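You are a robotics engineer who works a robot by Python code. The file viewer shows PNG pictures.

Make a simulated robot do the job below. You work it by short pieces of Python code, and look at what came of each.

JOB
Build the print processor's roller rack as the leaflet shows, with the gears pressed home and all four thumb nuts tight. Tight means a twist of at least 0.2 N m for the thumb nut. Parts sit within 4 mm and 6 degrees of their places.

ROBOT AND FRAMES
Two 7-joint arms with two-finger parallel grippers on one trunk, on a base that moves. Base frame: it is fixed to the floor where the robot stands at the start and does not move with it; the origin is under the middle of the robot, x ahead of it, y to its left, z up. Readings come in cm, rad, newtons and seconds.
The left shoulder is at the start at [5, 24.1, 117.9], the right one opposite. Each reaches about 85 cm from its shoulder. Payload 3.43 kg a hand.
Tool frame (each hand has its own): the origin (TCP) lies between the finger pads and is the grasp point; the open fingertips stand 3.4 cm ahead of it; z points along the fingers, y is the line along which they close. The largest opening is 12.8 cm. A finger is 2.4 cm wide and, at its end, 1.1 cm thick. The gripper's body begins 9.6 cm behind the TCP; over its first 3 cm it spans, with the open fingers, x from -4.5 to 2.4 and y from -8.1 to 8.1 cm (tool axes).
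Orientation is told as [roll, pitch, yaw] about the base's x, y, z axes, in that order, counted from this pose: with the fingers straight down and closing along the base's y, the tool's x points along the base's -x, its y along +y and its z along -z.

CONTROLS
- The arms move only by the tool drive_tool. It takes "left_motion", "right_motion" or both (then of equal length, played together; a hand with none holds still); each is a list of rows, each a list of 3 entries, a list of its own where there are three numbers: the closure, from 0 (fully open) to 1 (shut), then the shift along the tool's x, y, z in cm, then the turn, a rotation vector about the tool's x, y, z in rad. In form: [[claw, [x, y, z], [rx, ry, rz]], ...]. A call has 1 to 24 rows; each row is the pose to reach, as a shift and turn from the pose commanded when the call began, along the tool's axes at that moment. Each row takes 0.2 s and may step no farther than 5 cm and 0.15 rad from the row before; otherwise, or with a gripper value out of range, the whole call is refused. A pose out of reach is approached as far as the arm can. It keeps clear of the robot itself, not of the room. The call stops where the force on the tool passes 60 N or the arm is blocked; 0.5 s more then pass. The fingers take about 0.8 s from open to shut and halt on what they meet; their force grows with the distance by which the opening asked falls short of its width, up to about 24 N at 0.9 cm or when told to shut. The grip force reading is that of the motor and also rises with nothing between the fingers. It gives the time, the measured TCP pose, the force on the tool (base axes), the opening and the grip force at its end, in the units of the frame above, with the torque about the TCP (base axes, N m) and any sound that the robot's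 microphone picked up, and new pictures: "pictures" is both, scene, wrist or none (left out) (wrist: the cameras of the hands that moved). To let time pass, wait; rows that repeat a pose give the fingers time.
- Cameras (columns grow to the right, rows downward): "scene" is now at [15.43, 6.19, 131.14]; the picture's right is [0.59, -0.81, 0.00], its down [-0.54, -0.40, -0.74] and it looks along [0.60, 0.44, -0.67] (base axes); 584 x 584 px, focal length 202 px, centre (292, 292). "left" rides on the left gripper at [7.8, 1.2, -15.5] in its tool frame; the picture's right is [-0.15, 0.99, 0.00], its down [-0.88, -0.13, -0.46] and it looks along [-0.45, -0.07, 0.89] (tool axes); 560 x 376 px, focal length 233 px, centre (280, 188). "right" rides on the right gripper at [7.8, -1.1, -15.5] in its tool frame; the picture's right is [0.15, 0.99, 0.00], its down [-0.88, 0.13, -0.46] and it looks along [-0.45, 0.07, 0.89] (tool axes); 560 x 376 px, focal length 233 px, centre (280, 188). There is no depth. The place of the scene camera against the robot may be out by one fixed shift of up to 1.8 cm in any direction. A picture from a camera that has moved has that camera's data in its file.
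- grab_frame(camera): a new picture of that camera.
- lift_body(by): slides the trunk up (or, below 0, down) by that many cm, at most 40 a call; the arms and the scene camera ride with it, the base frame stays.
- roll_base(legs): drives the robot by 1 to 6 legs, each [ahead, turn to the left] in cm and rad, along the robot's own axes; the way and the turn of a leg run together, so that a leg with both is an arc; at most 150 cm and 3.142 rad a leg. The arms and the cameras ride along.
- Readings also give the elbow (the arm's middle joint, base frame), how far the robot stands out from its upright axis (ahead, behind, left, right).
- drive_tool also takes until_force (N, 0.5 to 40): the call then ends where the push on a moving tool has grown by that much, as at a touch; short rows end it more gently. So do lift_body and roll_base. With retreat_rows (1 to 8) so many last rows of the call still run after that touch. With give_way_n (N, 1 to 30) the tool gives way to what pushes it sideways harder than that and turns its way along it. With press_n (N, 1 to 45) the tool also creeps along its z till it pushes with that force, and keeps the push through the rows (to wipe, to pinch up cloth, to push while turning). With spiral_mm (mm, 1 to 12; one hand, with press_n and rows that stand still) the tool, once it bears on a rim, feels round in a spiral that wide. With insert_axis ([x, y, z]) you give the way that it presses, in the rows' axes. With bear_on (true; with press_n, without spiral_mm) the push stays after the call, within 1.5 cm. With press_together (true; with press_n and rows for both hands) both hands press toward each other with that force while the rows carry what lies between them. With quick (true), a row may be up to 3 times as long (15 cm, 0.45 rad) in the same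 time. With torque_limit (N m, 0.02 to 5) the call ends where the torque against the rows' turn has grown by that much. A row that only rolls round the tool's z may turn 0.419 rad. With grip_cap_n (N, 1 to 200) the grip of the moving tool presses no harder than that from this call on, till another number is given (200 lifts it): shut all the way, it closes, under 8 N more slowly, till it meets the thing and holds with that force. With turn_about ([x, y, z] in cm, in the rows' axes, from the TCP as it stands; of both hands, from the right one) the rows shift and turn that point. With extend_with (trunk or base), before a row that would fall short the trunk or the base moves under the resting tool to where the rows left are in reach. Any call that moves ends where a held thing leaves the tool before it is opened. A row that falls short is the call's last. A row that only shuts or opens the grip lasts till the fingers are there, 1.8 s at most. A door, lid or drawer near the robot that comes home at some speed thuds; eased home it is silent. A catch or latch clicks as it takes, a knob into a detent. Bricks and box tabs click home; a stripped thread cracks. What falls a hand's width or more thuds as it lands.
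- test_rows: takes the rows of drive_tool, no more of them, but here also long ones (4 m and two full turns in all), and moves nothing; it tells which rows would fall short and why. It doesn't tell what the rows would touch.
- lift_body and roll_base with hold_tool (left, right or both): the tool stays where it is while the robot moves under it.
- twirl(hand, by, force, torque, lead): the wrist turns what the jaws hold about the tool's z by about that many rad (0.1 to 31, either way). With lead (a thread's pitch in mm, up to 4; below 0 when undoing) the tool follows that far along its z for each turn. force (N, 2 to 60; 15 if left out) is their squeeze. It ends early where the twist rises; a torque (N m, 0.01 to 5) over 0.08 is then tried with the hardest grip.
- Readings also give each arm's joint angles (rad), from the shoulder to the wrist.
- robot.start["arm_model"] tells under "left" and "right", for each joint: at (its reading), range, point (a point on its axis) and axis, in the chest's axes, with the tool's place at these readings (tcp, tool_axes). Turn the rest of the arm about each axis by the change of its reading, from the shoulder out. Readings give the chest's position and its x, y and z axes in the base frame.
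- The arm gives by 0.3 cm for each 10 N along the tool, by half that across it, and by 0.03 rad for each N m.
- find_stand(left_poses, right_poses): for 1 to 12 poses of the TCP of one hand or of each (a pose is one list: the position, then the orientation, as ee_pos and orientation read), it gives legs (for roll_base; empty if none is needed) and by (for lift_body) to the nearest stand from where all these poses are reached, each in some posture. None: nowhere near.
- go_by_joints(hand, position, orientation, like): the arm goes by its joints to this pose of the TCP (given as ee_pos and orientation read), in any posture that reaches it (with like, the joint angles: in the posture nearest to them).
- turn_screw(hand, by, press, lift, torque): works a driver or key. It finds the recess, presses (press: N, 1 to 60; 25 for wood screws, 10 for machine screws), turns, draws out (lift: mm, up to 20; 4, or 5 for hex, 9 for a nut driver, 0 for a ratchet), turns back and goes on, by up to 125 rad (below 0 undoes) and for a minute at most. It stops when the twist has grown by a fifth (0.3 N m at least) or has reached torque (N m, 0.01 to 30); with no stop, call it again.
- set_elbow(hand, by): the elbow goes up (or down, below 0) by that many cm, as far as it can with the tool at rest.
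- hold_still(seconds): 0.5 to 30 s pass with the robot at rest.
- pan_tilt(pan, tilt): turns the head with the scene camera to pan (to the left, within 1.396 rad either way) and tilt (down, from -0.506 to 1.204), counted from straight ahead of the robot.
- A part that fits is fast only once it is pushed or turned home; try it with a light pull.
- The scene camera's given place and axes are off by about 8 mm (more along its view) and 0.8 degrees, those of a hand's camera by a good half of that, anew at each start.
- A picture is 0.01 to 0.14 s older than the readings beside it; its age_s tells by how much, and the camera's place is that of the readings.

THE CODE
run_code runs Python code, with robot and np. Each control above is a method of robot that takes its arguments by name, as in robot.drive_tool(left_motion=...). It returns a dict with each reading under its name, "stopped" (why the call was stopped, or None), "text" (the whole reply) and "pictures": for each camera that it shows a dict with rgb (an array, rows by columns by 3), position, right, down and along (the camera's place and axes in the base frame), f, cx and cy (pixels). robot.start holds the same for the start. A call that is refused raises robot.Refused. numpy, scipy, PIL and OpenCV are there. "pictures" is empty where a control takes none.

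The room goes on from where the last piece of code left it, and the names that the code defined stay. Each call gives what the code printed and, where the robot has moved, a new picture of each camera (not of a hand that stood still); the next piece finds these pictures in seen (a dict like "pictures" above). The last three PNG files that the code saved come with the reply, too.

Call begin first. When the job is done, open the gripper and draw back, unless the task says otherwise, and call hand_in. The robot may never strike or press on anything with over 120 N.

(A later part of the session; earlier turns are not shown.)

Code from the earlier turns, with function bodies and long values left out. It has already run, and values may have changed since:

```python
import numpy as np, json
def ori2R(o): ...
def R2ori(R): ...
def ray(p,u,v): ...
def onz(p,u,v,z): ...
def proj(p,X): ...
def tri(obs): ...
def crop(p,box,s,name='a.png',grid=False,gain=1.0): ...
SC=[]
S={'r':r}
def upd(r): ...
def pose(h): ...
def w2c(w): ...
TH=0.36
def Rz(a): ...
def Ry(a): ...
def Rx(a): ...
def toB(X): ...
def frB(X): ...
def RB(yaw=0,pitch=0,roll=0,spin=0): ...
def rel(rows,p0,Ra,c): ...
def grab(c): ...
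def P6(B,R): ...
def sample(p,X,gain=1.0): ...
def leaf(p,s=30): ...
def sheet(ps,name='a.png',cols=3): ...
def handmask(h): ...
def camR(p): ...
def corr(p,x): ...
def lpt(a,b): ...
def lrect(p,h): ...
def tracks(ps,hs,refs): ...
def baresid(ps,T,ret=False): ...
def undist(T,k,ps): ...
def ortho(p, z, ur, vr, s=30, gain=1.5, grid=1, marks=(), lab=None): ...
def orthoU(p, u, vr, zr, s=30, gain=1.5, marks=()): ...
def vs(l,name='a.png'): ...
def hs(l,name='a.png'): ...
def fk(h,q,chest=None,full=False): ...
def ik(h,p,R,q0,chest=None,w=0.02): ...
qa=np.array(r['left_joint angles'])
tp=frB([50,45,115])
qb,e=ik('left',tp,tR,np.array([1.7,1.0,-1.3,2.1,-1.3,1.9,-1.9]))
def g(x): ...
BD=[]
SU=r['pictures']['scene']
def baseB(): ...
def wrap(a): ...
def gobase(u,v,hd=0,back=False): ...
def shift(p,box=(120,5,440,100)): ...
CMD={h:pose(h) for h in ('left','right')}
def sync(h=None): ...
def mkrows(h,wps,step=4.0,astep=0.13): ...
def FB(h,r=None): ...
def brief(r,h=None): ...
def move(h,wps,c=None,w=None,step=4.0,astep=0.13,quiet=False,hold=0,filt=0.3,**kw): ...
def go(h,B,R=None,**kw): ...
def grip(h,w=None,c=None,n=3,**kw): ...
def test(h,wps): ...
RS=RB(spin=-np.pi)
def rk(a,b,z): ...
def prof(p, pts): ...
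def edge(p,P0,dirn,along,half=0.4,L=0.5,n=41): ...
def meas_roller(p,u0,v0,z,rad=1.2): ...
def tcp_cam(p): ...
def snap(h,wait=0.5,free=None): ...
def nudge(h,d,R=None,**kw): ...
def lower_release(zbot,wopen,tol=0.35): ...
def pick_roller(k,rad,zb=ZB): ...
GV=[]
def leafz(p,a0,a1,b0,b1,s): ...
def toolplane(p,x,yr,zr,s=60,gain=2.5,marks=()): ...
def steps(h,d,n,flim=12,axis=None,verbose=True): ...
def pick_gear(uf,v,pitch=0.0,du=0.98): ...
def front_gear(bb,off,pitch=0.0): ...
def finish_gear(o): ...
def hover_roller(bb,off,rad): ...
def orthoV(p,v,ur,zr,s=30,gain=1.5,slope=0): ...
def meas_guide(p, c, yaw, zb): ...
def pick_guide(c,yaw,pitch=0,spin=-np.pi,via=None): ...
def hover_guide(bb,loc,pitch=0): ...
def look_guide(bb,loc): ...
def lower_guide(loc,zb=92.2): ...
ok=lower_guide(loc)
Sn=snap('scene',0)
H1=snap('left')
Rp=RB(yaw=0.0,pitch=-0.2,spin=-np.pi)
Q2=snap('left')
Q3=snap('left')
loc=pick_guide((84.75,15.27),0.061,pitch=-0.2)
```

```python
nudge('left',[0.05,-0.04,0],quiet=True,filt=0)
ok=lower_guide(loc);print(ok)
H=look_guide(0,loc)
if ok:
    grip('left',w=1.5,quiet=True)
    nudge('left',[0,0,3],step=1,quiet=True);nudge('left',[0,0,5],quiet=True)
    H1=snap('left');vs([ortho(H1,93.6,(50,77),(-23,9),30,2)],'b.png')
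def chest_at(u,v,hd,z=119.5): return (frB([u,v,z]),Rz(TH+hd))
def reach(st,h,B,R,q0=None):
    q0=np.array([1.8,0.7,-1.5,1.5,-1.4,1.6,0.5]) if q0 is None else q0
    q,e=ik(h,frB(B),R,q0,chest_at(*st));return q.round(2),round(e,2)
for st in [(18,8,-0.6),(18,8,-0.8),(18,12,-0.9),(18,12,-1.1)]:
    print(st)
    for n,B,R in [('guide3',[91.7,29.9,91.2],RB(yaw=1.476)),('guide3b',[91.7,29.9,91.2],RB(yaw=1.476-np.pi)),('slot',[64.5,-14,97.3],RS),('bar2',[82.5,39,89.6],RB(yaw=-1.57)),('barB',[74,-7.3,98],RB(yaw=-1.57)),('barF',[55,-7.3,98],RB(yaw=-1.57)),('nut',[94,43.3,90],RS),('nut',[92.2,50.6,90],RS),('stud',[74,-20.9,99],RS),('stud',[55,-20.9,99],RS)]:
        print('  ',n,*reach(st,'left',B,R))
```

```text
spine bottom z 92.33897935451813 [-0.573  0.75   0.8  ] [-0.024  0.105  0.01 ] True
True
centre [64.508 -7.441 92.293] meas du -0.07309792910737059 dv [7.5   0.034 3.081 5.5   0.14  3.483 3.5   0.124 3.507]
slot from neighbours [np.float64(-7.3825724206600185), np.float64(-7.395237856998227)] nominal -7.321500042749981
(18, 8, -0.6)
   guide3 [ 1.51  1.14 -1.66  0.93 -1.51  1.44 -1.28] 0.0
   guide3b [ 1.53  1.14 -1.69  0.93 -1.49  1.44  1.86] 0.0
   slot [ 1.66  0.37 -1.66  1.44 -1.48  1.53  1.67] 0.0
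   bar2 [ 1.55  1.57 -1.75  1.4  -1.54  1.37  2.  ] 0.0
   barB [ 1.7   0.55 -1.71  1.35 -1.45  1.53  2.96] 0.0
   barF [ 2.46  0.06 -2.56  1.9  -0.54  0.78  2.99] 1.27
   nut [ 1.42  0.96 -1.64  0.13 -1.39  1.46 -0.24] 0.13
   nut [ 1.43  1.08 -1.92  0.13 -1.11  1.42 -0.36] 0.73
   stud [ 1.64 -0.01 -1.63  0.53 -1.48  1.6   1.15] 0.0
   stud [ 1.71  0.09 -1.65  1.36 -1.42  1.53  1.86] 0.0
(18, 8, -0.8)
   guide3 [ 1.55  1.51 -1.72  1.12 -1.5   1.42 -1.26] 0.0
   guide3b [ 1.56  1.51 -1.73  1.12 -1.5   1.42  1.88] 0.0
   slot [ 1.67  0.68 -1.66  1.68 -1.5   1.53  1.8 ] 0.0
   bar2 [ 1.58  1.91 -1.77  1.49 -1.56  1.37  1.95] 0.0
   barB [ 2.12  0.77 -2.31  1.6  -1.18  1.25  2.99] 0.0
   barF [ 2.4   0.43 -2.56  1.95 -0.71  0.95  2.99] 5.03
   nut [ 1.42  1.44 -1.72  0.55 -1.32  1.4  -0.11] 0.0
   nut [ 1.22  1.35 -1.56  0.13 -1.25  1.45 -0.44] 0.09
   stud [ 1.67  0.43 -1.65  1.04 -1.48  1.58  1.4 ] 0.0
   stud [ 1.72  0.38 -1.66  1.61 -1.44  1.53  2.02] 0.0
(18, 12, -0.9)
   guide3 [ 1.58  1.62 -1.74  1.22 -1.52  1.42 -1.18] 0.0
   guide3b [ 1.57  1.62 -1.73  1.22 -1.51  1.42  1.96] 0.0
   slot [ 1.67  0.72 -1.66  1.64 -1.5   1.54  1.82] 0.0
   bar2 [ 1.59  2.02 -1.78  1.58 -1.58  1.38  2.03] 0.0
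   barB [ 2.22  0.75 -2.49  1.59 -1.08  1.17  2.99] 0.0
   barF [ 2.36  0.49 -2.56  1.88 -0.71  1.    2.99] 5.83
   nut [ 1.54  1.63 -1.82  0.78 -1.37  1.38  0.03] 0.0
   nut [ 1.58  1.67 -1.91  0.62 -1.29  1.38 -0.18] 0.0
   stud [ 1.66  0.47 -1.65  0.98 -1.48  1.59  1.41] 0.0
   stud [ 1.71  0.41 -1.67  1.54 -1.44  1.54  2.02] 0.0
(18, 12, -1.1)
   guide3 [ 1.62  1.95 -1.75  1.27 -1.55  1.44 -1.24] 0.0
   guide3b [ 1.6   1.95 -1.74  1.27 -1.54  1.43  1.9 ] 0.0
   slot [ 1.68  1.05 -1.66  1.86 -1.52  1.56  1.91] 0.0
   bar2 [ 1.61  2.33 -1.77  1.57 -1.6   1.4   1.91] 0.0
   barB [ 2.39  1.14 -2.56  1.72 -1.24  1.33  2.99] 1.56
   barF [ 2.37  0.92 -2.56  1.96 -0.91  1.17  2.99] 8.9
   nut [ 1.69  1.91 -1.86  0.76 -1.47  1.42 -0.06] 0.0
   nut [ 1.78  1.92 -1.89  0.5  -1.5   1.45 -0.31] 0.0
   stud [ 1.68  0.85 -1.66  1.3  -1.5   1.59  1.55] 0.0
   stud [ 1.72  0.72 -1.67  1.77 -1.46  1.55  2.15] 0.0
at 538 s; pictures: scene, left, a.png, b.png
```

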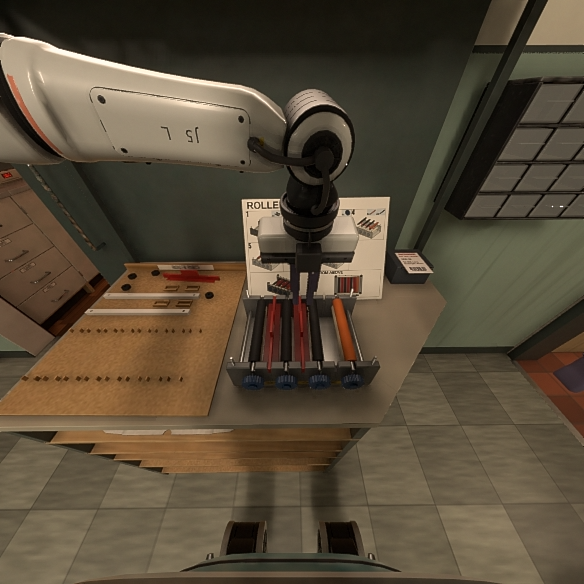

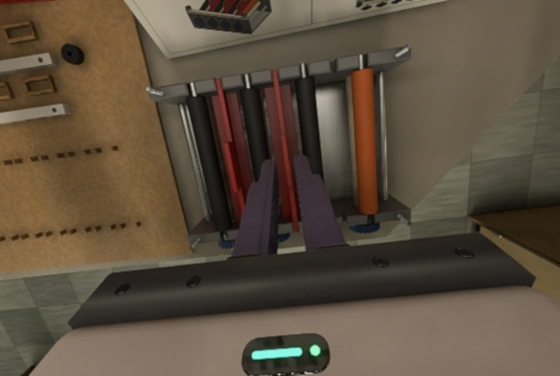

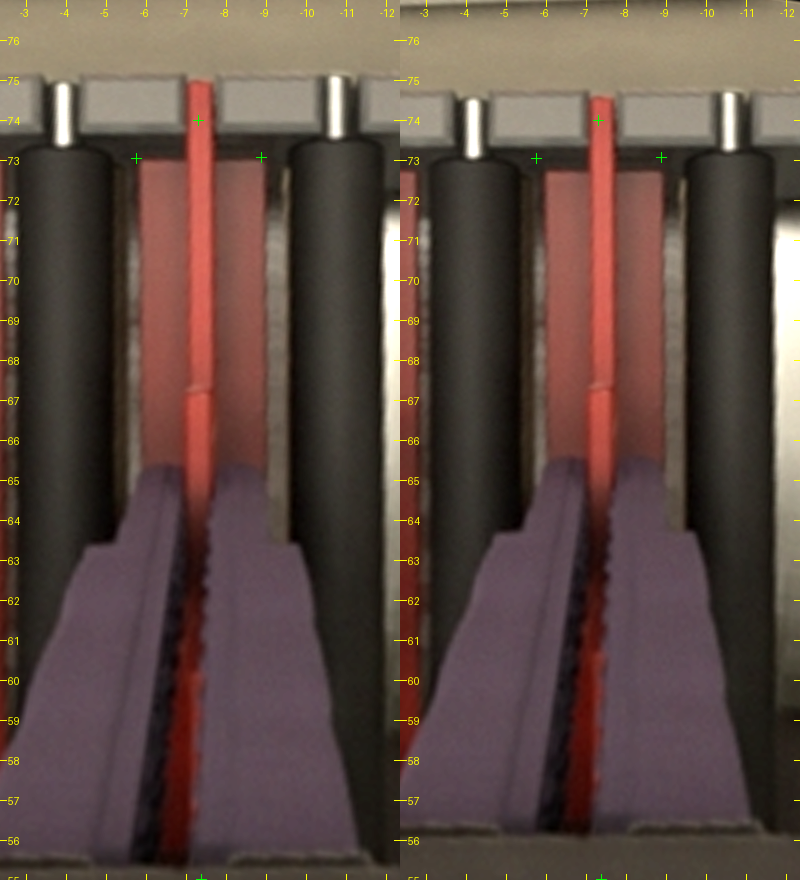

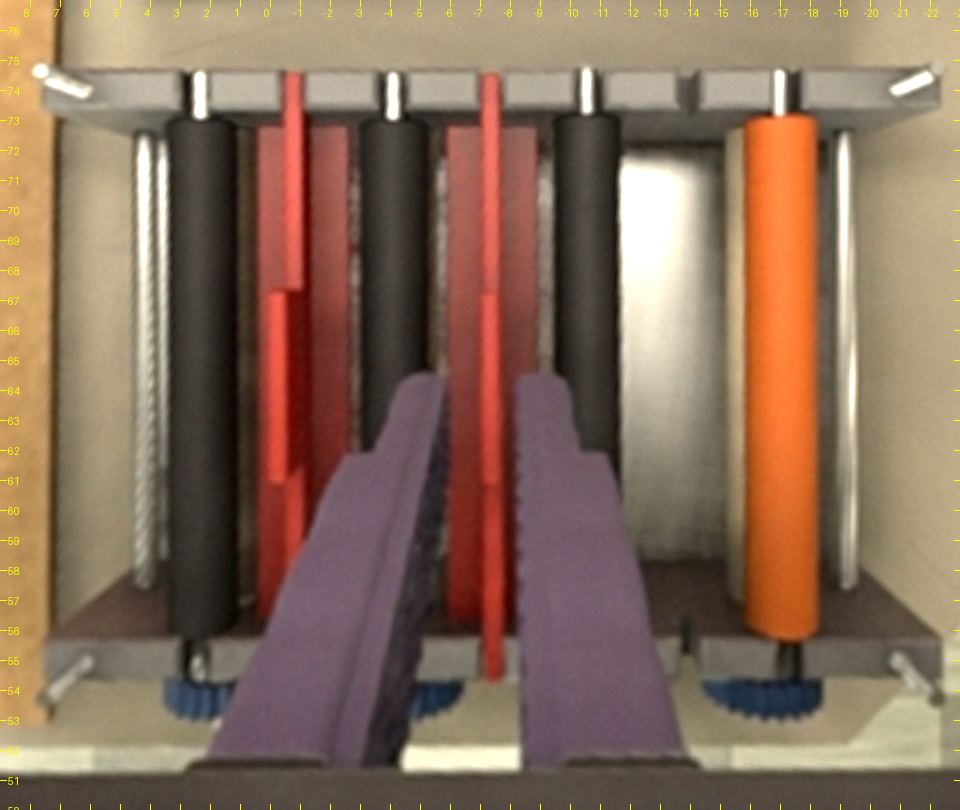

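```python
go('left',[56,14,109],RS,quiet=True)
go('right',[47,-32,110],RB(),quiet=True)
r=upd(robot.roll_base(legs=[[-1.5,0]]));print(r['stopped'],baseB())
r=gobase(17.6,12,-0.9);sync()
brief(r)
r=upd(robot.pan_tilt(pan=0.6,tilt=0.75))
```

```text
None [17.38  -4.64  -0.011]
[[0, 1.5685518365383952], [16.641271985169286, 0], [0, -2.457551836538395]] None [17.528 11.652 -0.931]
t=553.2 stop=None
 left: B=[ 55.237  -6.484 108.8  ] cmd=[ 55.237  -6.484 108.8  ] o=[ 0.001 -0.004  2.214] F=[-0.5  0.4 -0.7] T=[ 0.02 -0.02 -0.02] w=1.5 gf=0.0 q7=1.194
 right: B=[ 12.882 -26.892 109.9  ] cmd=[ 12.882 -26.892 109.9  ] o=[ 0.002 -0.003 -0.922] F=[-0.1  0.4  0.3] T=[ 0.02  0.02 -0.01] w=12.81 gf=0.1 q7=-1.895
at 555 s; pictures: scene, right, left
```

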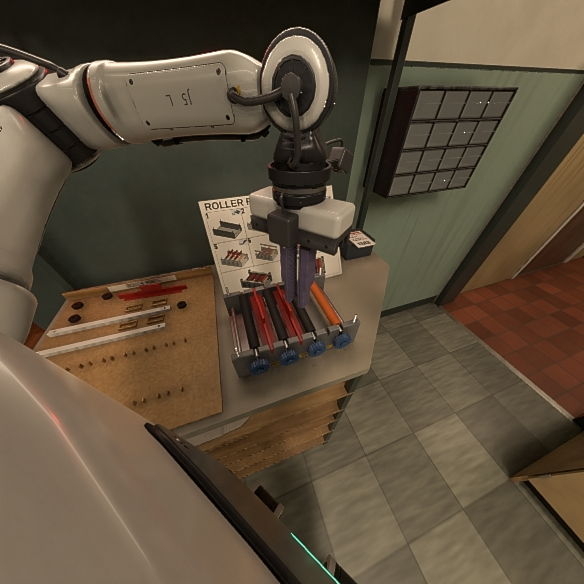

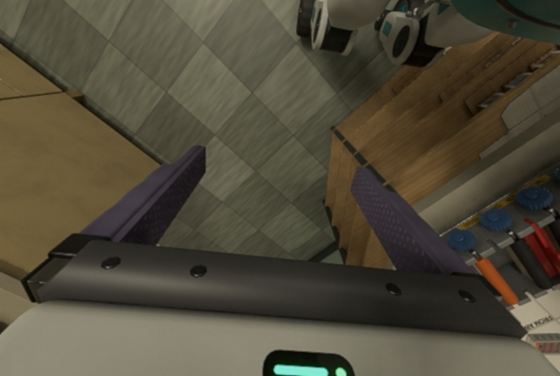

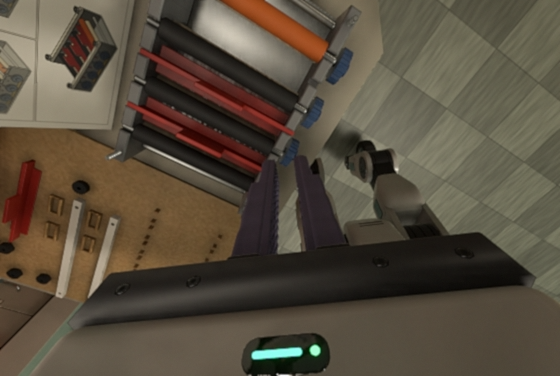

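```python
crop(BD[1],(100,90,460,200),3,'b.png',grid=20,gain=2.5)
crop(Q3,(40,0,480,110),3,'c.png',grid=20,gain=2.5)
print(toB(onz(Q3,200,12,85.6)),toB(onz(Q3,75,33,85.6)))
go('left',[66,10,107],RB(yaw=0.3,spin=-np.pi),quiet=True)
R3=RB(yaw=1.476,spin=-np.pi)
print(test('left',[(frB([78,28,104]),RB(yaw=1.1,spin=-np.pi)),(frB([91.7,29.9,101]),R3),(frB([91.7,29.9,91]),R3)]))
r=go('left',[82,29,104],R3);print(toB(r['left_elbow']))
```

```text
[102.623  37.804  85.6  ] [102.908  53.513  85.6  ]
True
t=559.5 stop=None
 left: B=[ 82.022  28.909 104.   ] cmd=[ 82.007  28.973 104.   ] o=[-0.003 -0.001 -1.665] F=[-0.  -1.2 -0.1] T=[ 0.01 -0.03 -0.02] w=1.5 gf=0.1 q7=2.203
[ 59.335  46.445 118.35 ]
at 559 s; pictures: scene, left, b.png, c.png
```

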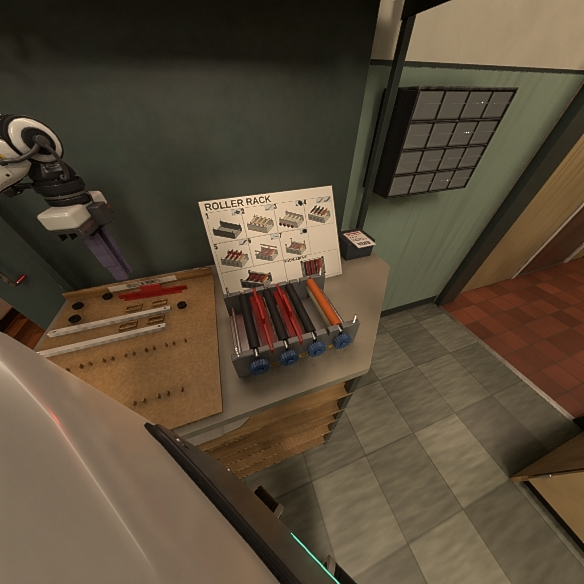

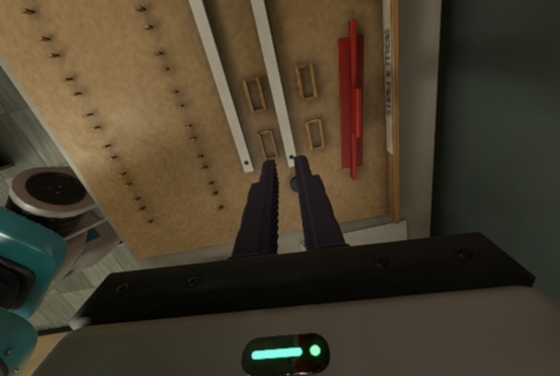

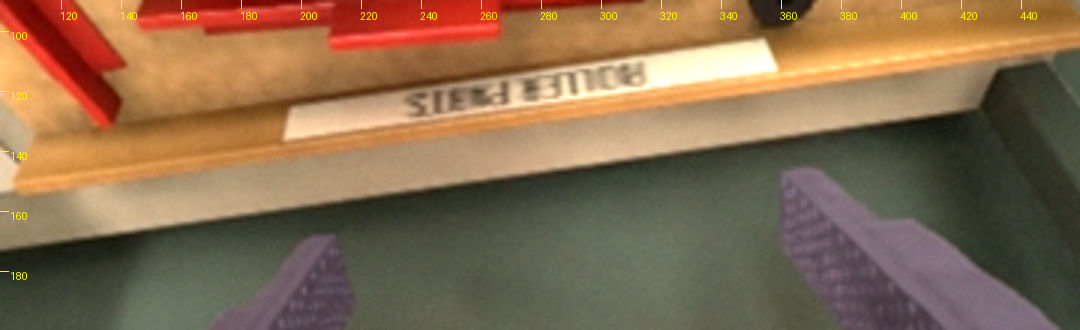

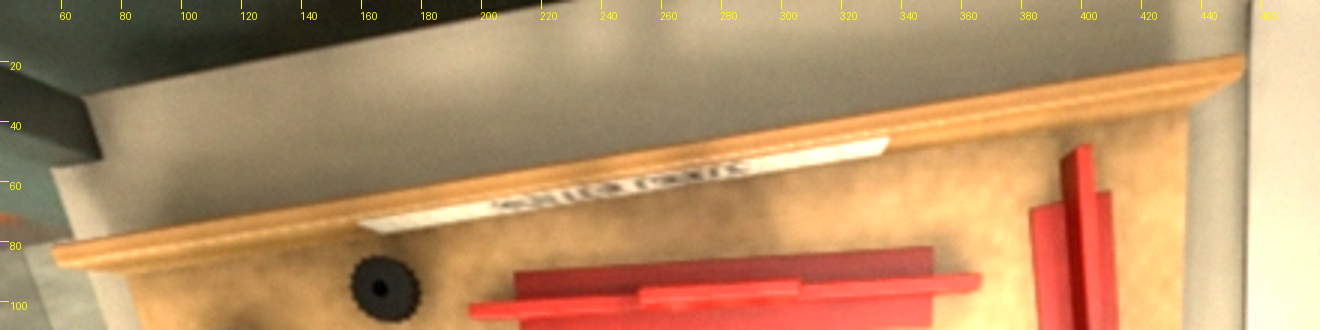

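```python
r=go('left',[91.7,29.9,100.2],R3,until_force=6,step=1.5);assert not r['stopped']
loc=pick_guide((91.7,29.87),1.476)
nudge('left',[-3,0,6],quiet=True,step=2)
go('left',[76,26,106],R3,quiet=True)
go('left',[64.5,12,106],RB(yaw=0.3,spin=-np.pi))
H=hover_guide(-6.6,loc)
```

```text
t=564.3 stop=None
 left: B=[ 91.628  30.016 100.17 ] cmd=[ 91.678  29.935 100.191] o=[-0.002  0.001 -1.668] F=[ 0.3 -0.   0.3] T=[0.02 0.02 0.  ] w=1.5 gf=0.0 q7=1.944
guide 0.009233174984248842 [7.5   0.088 3.126 5.5   0.081 3.127 3.5   0.062 3.157] tcp-cmd [-0.073  0.006  0.036]
t=568.9 stop=None
 left: B=[91.725 29.905 91.28 ] cmd=[91.706 29.89  91.189] o=[ 0.002  0.001 -1.66 ] F=[ 0.1 -0.2  0.1] T=[0.02 0.   0.01] w=0.54 gf=24.0 q7=1.951
gripped 0.20035141598451067 [7.5   0.052 3.136 5.5   0.034 3.15  3.5   0.022 3.145] [91.654 29.894 91.202]
guide centre in tool [ 0.178 -0.002  5.052]
t=575.3 stop=None
 left: B=[ 64.442  12.04  105.99 ] cmd=[ 64.483  12.012 105.997] o=[ 0.003 -0.003 -2.844] F=[-1.  -0.7 -1.3] T=[ 0.02 -0.02  0.  ] w=0.54 gf=24.1 q7=1.943
centre [ 64.369 -13.893  94.584] meas du 0.12012777309798209 dv [ 7.5   -0.177  3.542  5.5    0.018  3.153  3.5   -0.016  3.196]
slot from neighbours [np.float64(-14.033801794539686)] nominal -13.921470342772256
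at 579 s; pictures: scene, left, a.png
```

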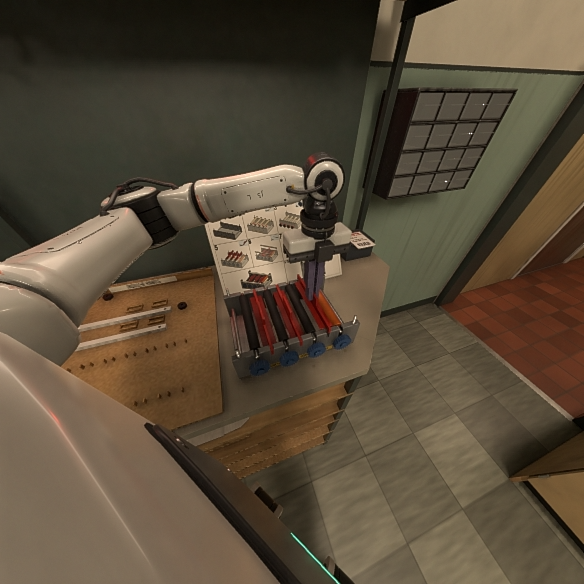

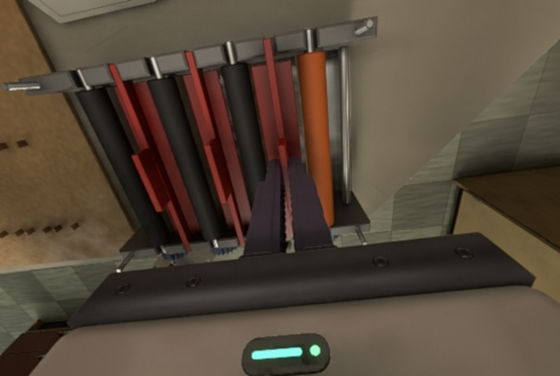

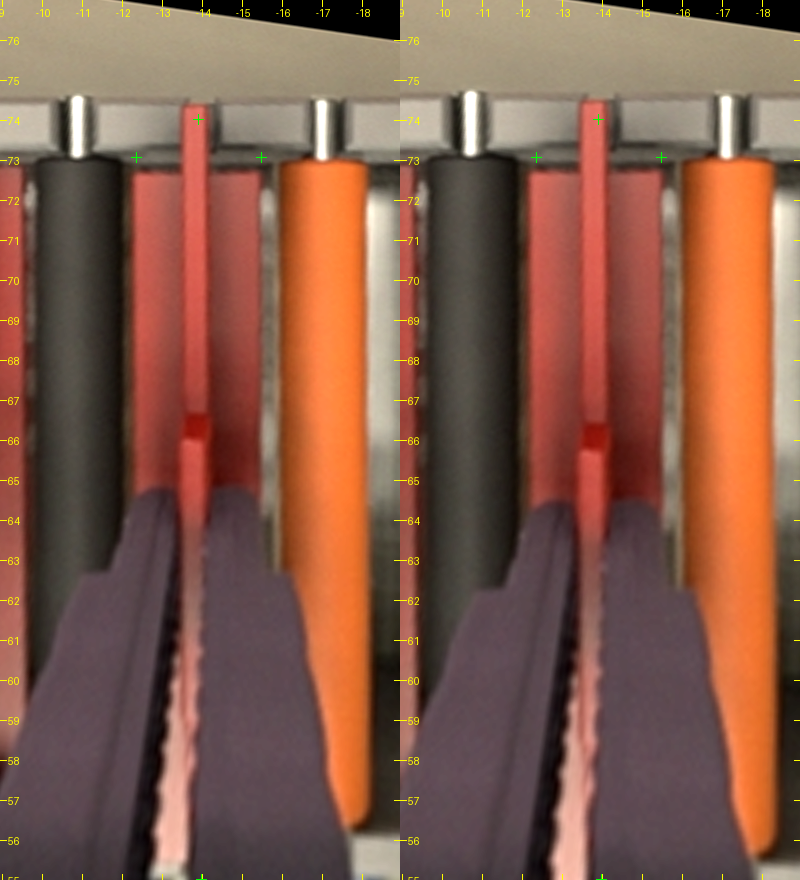

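```python
nudge('left',[0.3,-0.09,0],quiet=True,filt=0)
ok=lower_guide(loc);print(ok)
H=look_guide(-6.6,loc)
if ok:
    grip('left',w=1.5,quiet=True)
    nudge('left',[0,0,3],step=1,quiet=True);nudge('left',[0,0,5],quiet=True)
    H1=snap('left');vs([ortho(H1,93.6,(50,77),(-23,9),30,2)],'b.png')
    Sn=snap('scene',0);crop(Sn,(210,270,380,390),6,'c.png',gain=1.5)
```

```text
spine bottom z 92.2574055752564 [-0.423 -1.123  0.8  ] [0.004 0.009 0.01 ] True
True
centre [ 64.77  -13.971  92.245] meas du 0.1979882238291283 dv [7.5   0.028 3.065 5.5   0.129 3.493 3.5   0.129 3.517]
slot from neighbours [np.float64(-13.91421274853493)] nominal -13.921470342772256
at 585 s; pictures: scene, left, a.png, b.png, c.png
```

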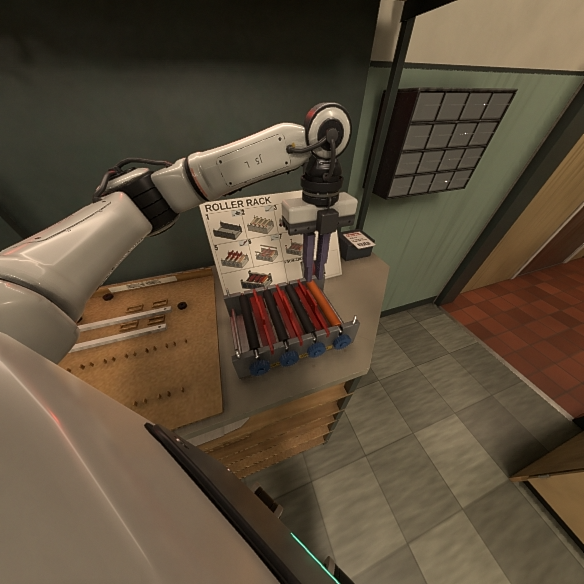

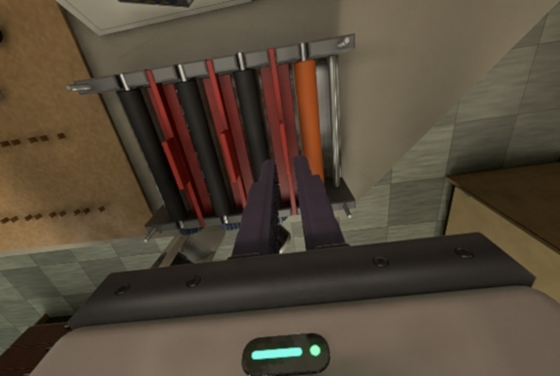

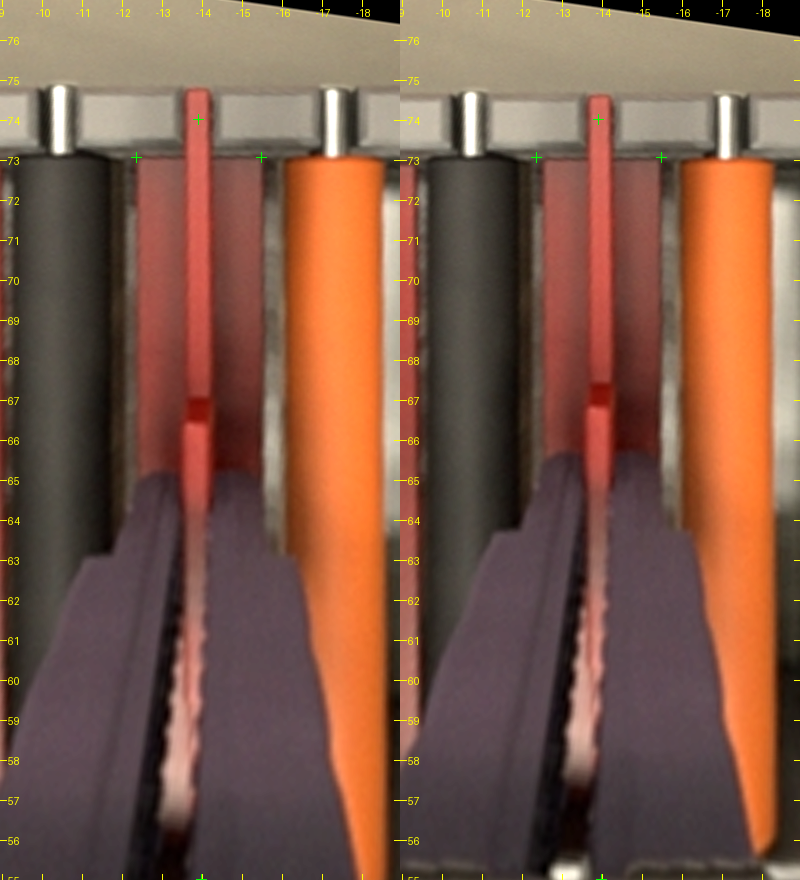

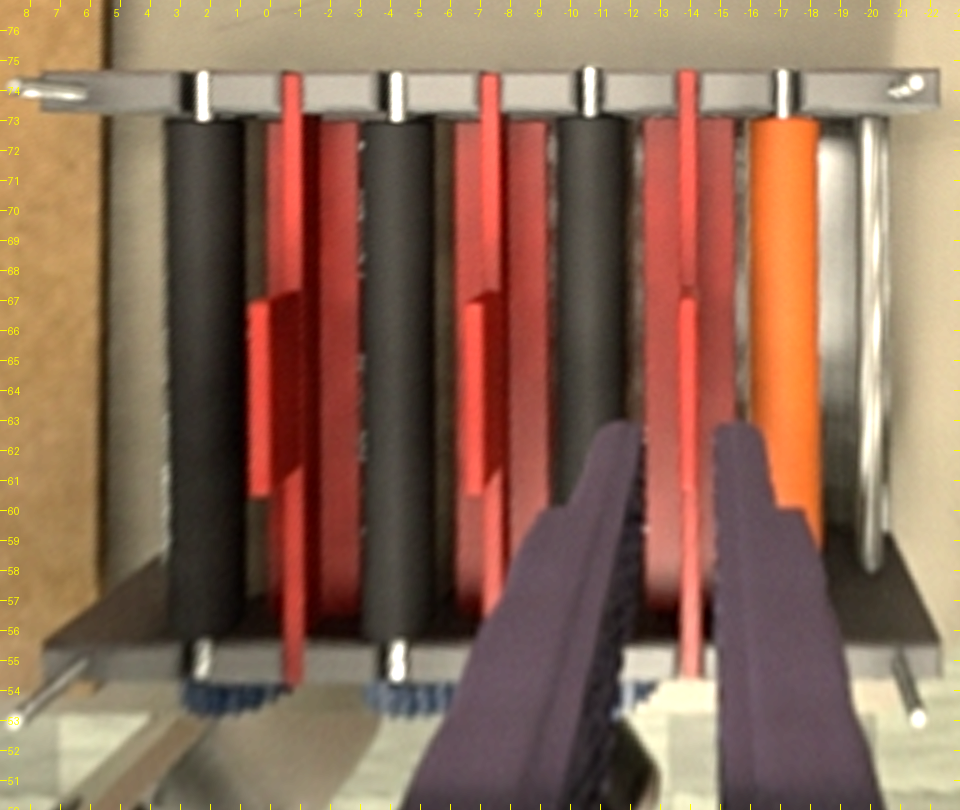

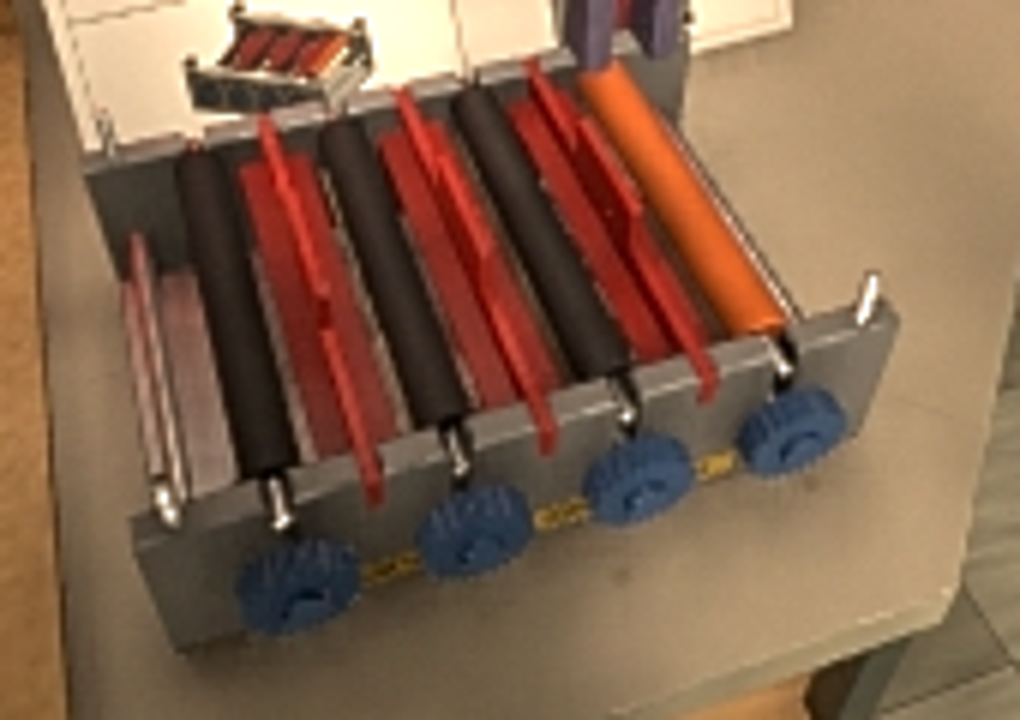

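```python
go('left',[66,15,106],RB(yaw=0.5,spin=-np.pi),quiet=True)
Rb=RB(yaw=1.56,spin=-np.pi)
BV=[]
for B in ([75.7,21,102],[79,33,97],[75.7,46,95],[82.5,45.5,95],[66,44,96]):
    if B[1]==21: go('left',[72,24,104],Rb,quiet=True)
    go('left',B,Rb,w=2.6,quiet=True);BV.append(snap('left'))
brief(S['r'],'left')
vs([ortho(p,86.8,(73.5,85),(21,57),36,1.5) for p in BV[:3]])
hs([ortho(BV[2],86.8,(74,78),(50,56),110,1.5),ortho(BV[3],86.8,(81,85),(50,56),110,1.5)],'b.png')
vs([orthoU(BV[4],75.1,(44,56),(84,89),90,1.8)],'c.png')
```

```text
t=601.6 stop=None
 left: B=[66.083 43.82  95.98 ] cmd=[66.025 43.946 95.991] o=[-0.002  0.005 -1.575] F=[0.  0.1 0.1] T=[0.01 0.03 0.  ] w=2.62 gf=0.1 q7=-0.051
at 602 s; pictures: scene, left, a.png, b.png, c.png
```

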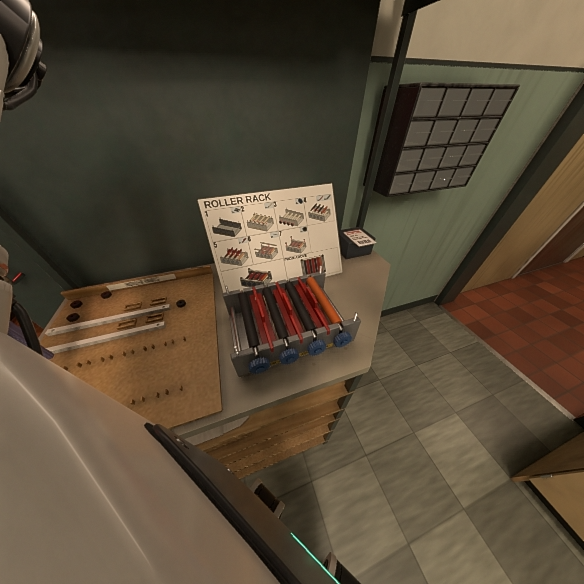

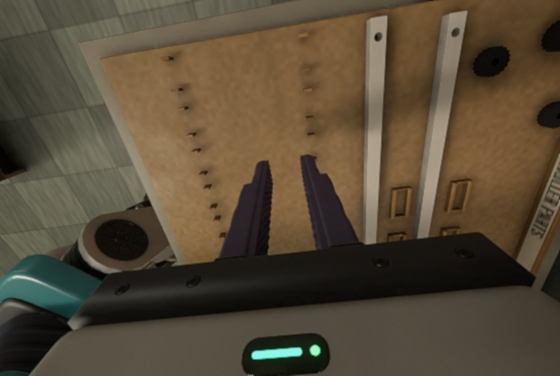

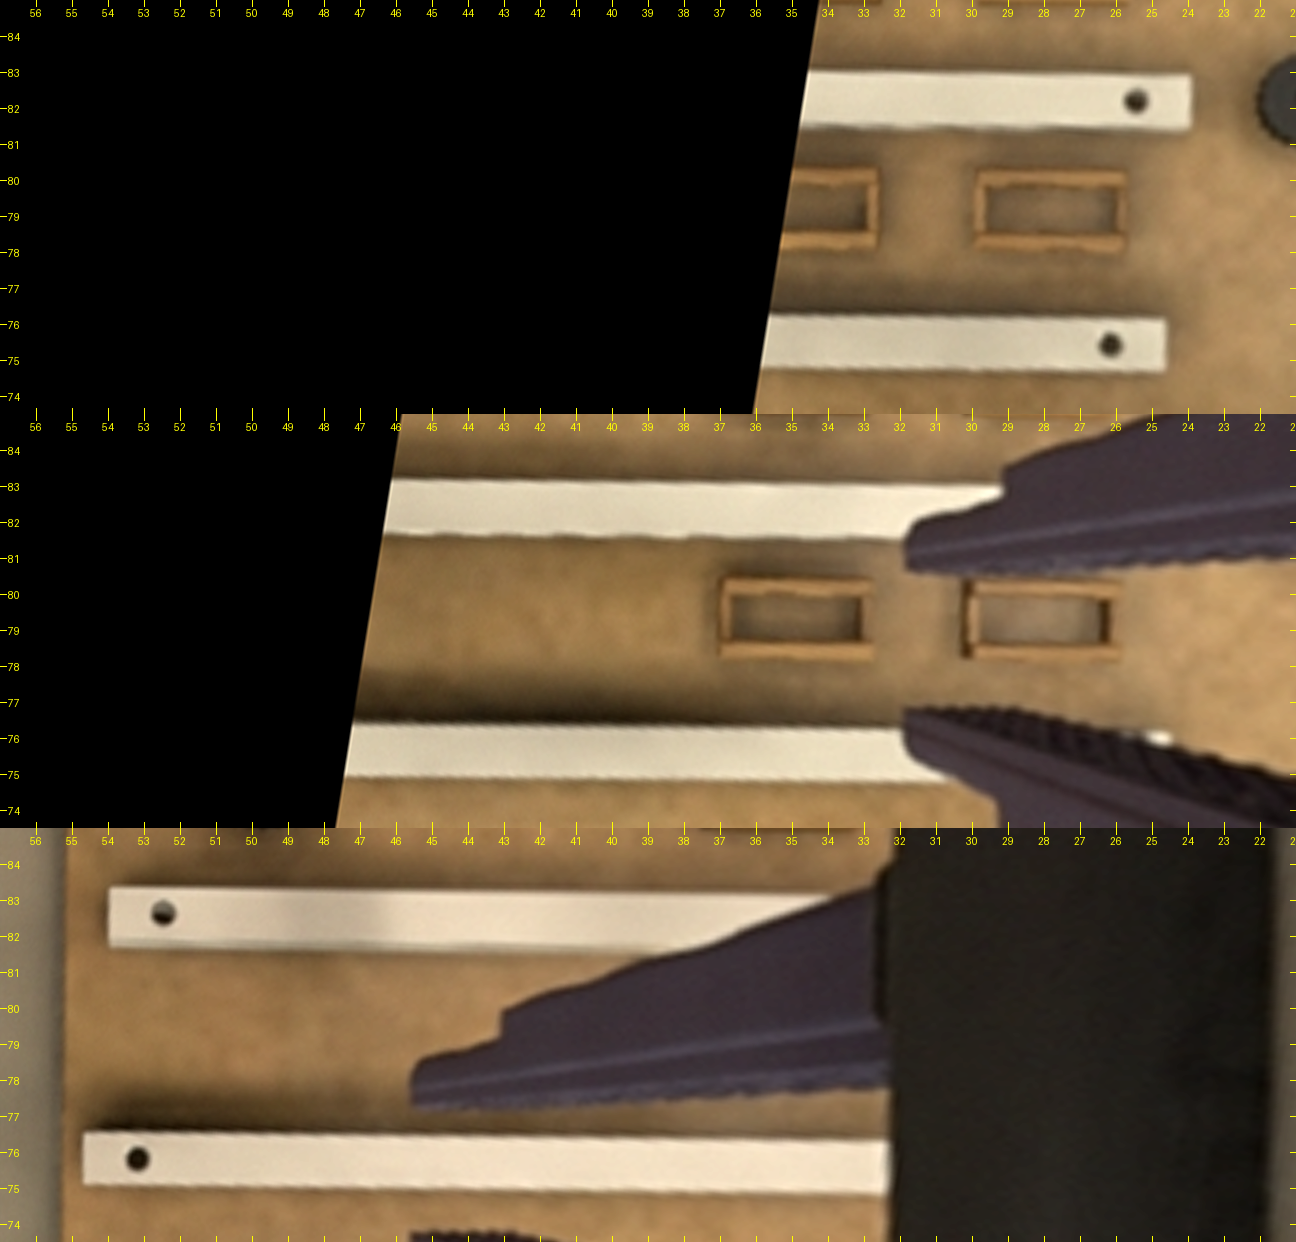

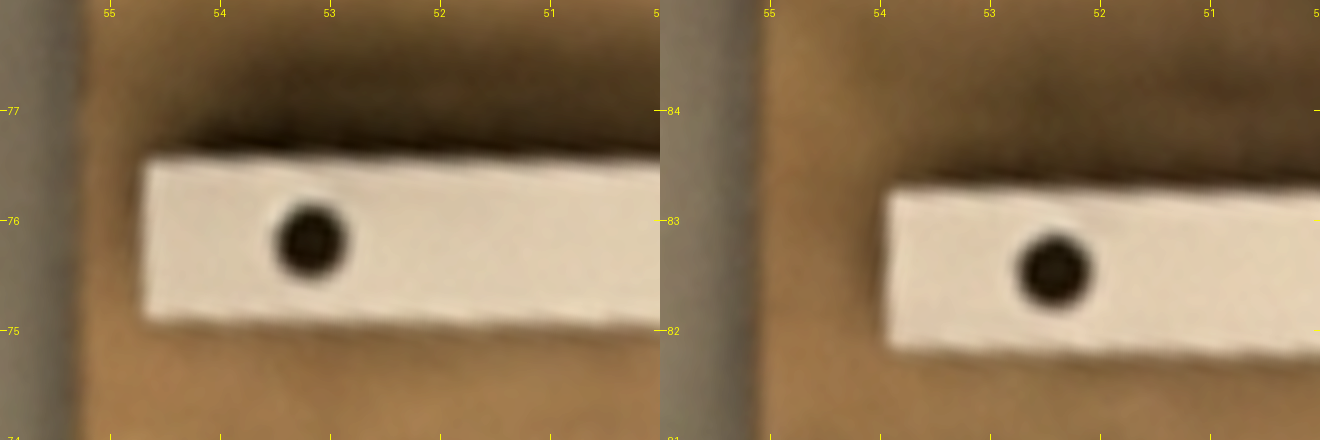

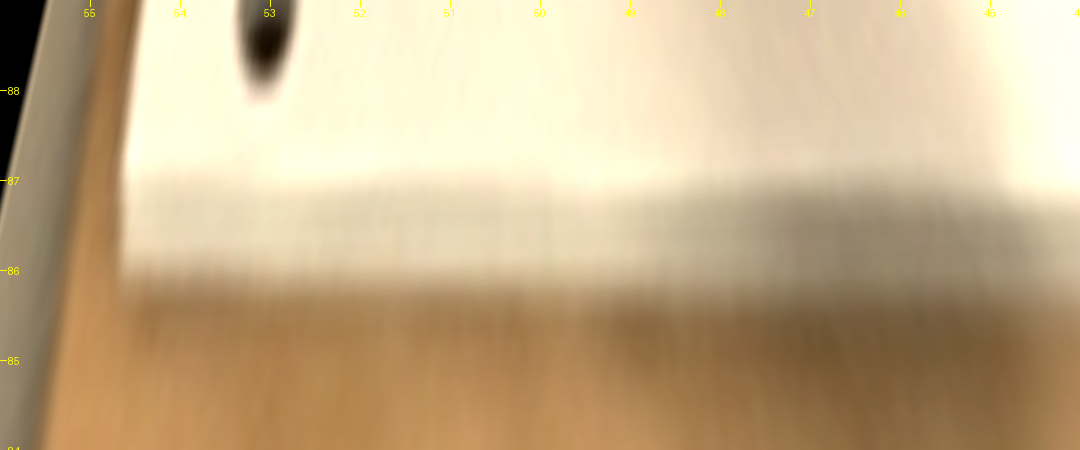

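```python
print(S['r']['text']);print(toB(S['r']['left_elbow']))
print([toB(x) for x in fk('left',S['r']['left_joint angles'],full=True)[2]])
r=upd(robot.pan_tilt(pan=1.35,tilt=0.3));a=r['pictures']['scene']['rgb'];r=upd(robot.pan_tilt(pan=0.6,tilt=0.75));hs([a])
```

```text
time_s: 601.6
left_ee_pos: [46.41, 64.29, 95.98]
left_orientation: [-0.002, 0.005, -1.215]
left_wrist_force: [0.6, -0.5, -0.7]
left_mean force: [-0.01, 0.13, 0.07]
left_torque: [0.0, 0.03, 0.0]
left_gripper_width: 2.62
left_gripper_force: 0.1
left_joint angles: [-0.782, 2.562, -1.618, 2.1, 1.136, 0.915, -0.051]
left_elbow: [54.45, 41.09, 137.14]
right_ee_pos: [21.52, -20.63, 110.07]
right_orientation: [0.003, 0.0, -0.56]
right_wrist_force: [0.2, 0.4, 0.0]
right_mean force: [-0.05, 0.19, 0.27]
right_torque: [-0.03, -0.01, -0.01]
right_gripper_width: 12.81
right_gripper_force: 0.1
right_joint angles: [1.58, 1.183, -0.972, 2.347, -1.117, 1.984, -1.89]
right_elbow: [-0.52, -36.66, 120.86]
trunk travel left (down, up): [-36.5, 3.6]
robot x, y, heading: [12.3, 17.08, -0.571]
stands out: [32.7, 28.0, 65.8, 58.9]
chest position: [12.37, 17.24, 119.45]
chest axes: [[0.8417, -0.54, 0.0], [0.54, 0.8417, 0.0], [0.0, 0.0, 1.0]]
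head pan, tilt: [0.602, 0.75]
stops so far: 2
[ 65.435  19.275 137.14 ]
[array([ 34.807,  18.326, 119.45 ]), array([ 39.971,  22.174, 119.45 ]), array([ 47.333,  20.821, 124.974]), array([ 65.35 ,  19.338, 137.143]), array([ 66.781,  27.555, 132.   ]), array([ 66.026,  43.769, 119.638]), array([ 66.014,  43.793, 114.138])]
at 605 s; pictures: scene, a.png
```

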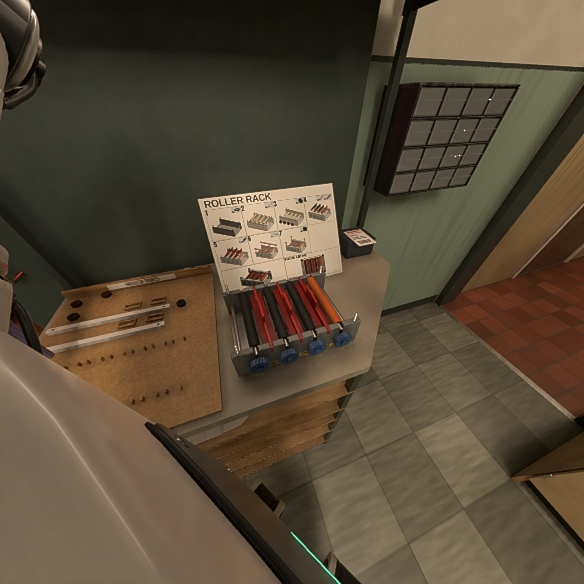

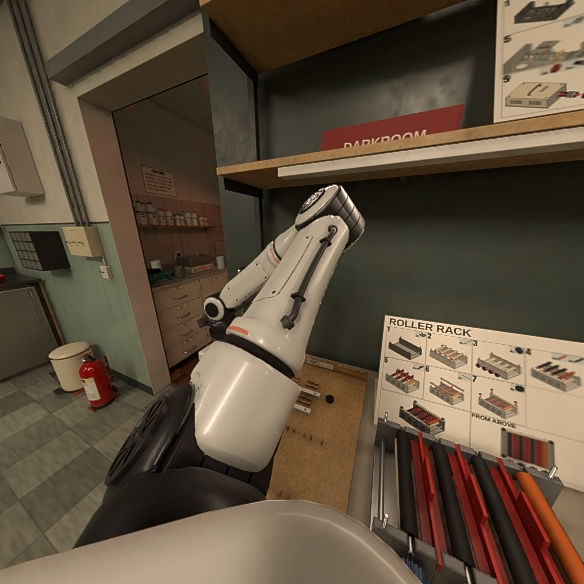

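```python
go('left',[66,43,104],Rb,quiet=True)
qa=np.array(S['r']['left_joint angles']);print(qa,toB(S['r']['left_elbow']))
tp=frB([68,30,105])
qb,e=ik('left',tp,Rb,np.array([1.6,2.0,-1.75,2.0,-1.55,1.4,2.2]));print(qb,e)
for t in np.linspace(0,1,9):
    a,b,pts=fk('left',qa+(qb-qa)*t,full=True);print(toB(a),toB(b[:,2]),toB(pts[3]),toB(pts[5]))
```

```text
t=605.8 stop=None
 left: B=[66.026 43.755 97.62 ] cmd=[66.026 43.755 97.62 ] o=[ 0.003 -0.002 -1.583] F=[-0.6 -0.2 -0.1] T=[-0.03  0.02 -0.03] w=2.62 gf=0.0 q7=-0.169
 left hand out of reach, approached as far as the arm can: row 1 (row 1: joint 1, 2 at its end (1 is at the shoulder); short by 1.0 cm and 0.0 rad)
Traceback (most recent call last):
  File "code77", line 2, in <module>
    go('left',[66,43,104],Rb,quiet=True)
    ~~^^^^^^^^^^^^^^^^^^^^^^^^^^^^^^^^^^
  File "code31", line 43, in go
    def go(h,B,R=None,**kw): return move(h,[(frB(B),R)],**kw)
                                    ~~~~^^^^^^^^^^^^^^^^^^^^^
  File "code31", line 34, in move
    sync(h);brief(r,h); raise RuntimeError('out of reach')
                        ^^^^^^^^^^^^^^^^^^^^^^^^^^^^^^^^^^
RuntimeError: out of reach
at 606 s; pictures: scene, left
```

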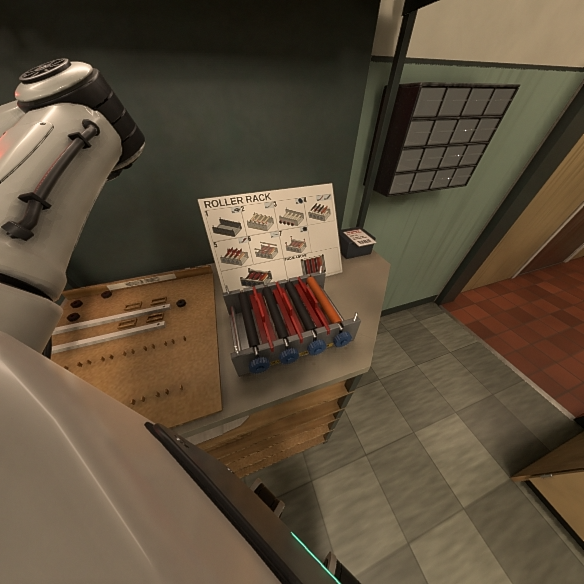

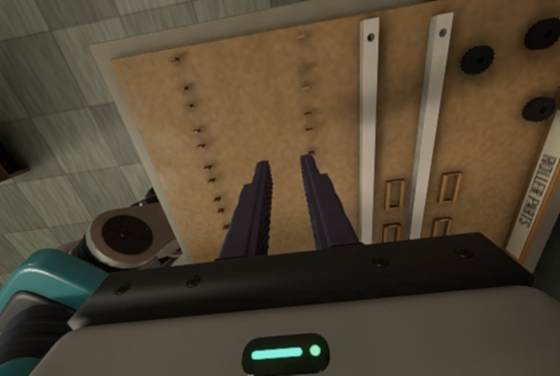

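```python
qa=np.array(S['r']['left_joint angles']);print(qa,toB(S['r']['left_elbow']))
print('lamp',toB(tri([(SC[0],178,262),(SU,186,226)])[0]),toB(tri([(SC[0],403,260),(SU,517,226)])[0]))
for B in ([68,30,103],[64,25,106]):
    tp=frB(B)
    qb,e=ik('left',tp,Rb,np.array([1.6,2.0,-1.75,2.0,-1.55,1.4,2.2]));print(qb,e)
    for t in np.linspace(0,1,9):
        a,b,pts=fk('left',qa+(qb-qa)*t,full=True);print(toB(a),toB(b[:,2]),toB(pts[3]),toB(pts[5]))
for B in ([66,35,98],[66,30,100],[72,35,98],[66,25,103]): print(B,test('left',[(frB(B),Rb)]))
```

```text
[-1.161  2.562 -1.656  2.096  1.34   1.281 -0.169] [ 68.464  15.175 129.66 ]
lamp [ 80.132  35.942 149.142] [ 80.905 -33.276 149.393]
[ 1.578  2.278 -1.305  2.245 -1.402  1.785  2.475] 1.7191088461157614e-05
[65.866 43.856 97.798] [-0.    -0.002 -1.   ] [ 68.402  15.096 129.584] [ 65.869  43.911 121.398]
[61.502 34.468 97.486] [-0.15  -0.413 -0.898] [ 66.035  19.733 136.099] [ 65.035  44.218 118.686]
[ 57.038  27.194 100.573] [-0.341 -0.675 -0.654] [ 62.631  25.716 140.371] [ 65.091  43.139 115.997]
[ 52.466  23.979 104.55 ] [-0.57  -0.715 -0.405] [ 58.724  32.326 142.031] [ 65.919  40.848 114.114]
[ 48.881  24.657 106.638] [-0.776 -0.556 -0.297] [ 54.879  38.805 141.045] [ 67.202  37.781 113.644]
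[ 48.049  27.29  105.61 ] [-0.866 -0.308 -0.393] [ 51.611  44.458 137.704] [ 68.497  34.55  114.89 ]
[ 51.339  29.534 102.681] [-0.762 -0.097 -0.64 ] [ 49.334  48.732 132.564] [ 69.322  31.818 117.793]
[ 58.647  30.193 100.847] [-0.449  0.001 -0.893] [ 48.305  51.277 126.362] [ 69.25   30.171 121.931]
[ 68.  30. 103.] [ 0. -0. -1.] [ 48.61   51.979 119.913] [ 68.002  30.003 126.6  ]
[ 1.615  2.156 -1.164  2.384 -1.255  1.889  2.764] 3.168349302853337e-05
[65.866 43.856 97.798] [-0.    -0.002 -1.   ] [ 68.402  15.096 129.584] [ 65.869  43.911 121.398]
[61.226 33.332 97.034] [-0.14  -0.455 -0.879] [ 66.167  20.172 135.947] [ 64.526  44.073 117.788]
[ 56.607  24.634 100.643] [-0.329 -0.746 -0.579] [ 62.949  26.472 139.873] [ 64.373  42.234 114.314]
[ 51.613  20.47  105.89 ] [-0.575 -0.774 -0.264] [ 59.342  33.194 141.076] [ 65.19   38.742 112.115]
[ 47.211  20.968 109.243] [-0.816 -0.566 -0.116] [ 55.94   39.538 139.655] [ 66.472  34.329 111.984]
[ 45.394  23.868 108.813] [-0.939 -0.257 -0.228] [ 53.252  44.818 136.051] [ 67.556  29.935 114.196]
[ 47.904  26.183 105.749] [-0.843 -0.013 -0.538] [ 51.634  48.552 130.958] [ 67.79   26.497 118.454]
[ 54.824  26.278 103.612] [-0.502  0.065 -0.862] [ 51.255  50.512 125.205] [ 66.677  24.737 123.961]
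[ 64.  25. 106.] [ 0. -0. -1.] [ 52.085  50.734 119.622] [ 64.001  25.002 129.6  ]
left hand would fall short: row 1 (row 1: joint 1, 2 at its end (1 is at the shoulder); short by 8.7 cm and 0.0 rad; another posture of the arm reaches the last pose; with extend_with the robot looks for a place from which the rows are in reach)
[66, 35, 98] False
left hand would fall short: row 1 (row 1: joint 1, 2 at its end (1 is at the shoulder); short by 13.9 cm and 0.0 rad; another posture of the arm reaches the last pose; with extend_with the robot looks for a place from which the rows are in reach)
[66, 30, 100] False
left hand would fall short: row 1 (row 1: joint 1, 2 at its end (1 is at the shoulder); short by 10.5 cm and 0.0 rad; another posture of the arm reaches the last pose; with extend_with the robot looks for a place from which the rows are in reach)
[72, 35, 98] False
left hand would fall short: row 1 (row 1: joint 1, 2 at its end (1 is at the shoulder); short by 19.5 cm and 0.0 rad; another posture of the arm reaches the last pose; with extend_with the robot looks for a place from which the rows are in reach)
[66, 25, 103] False
at 606 s; pictures: scene
```

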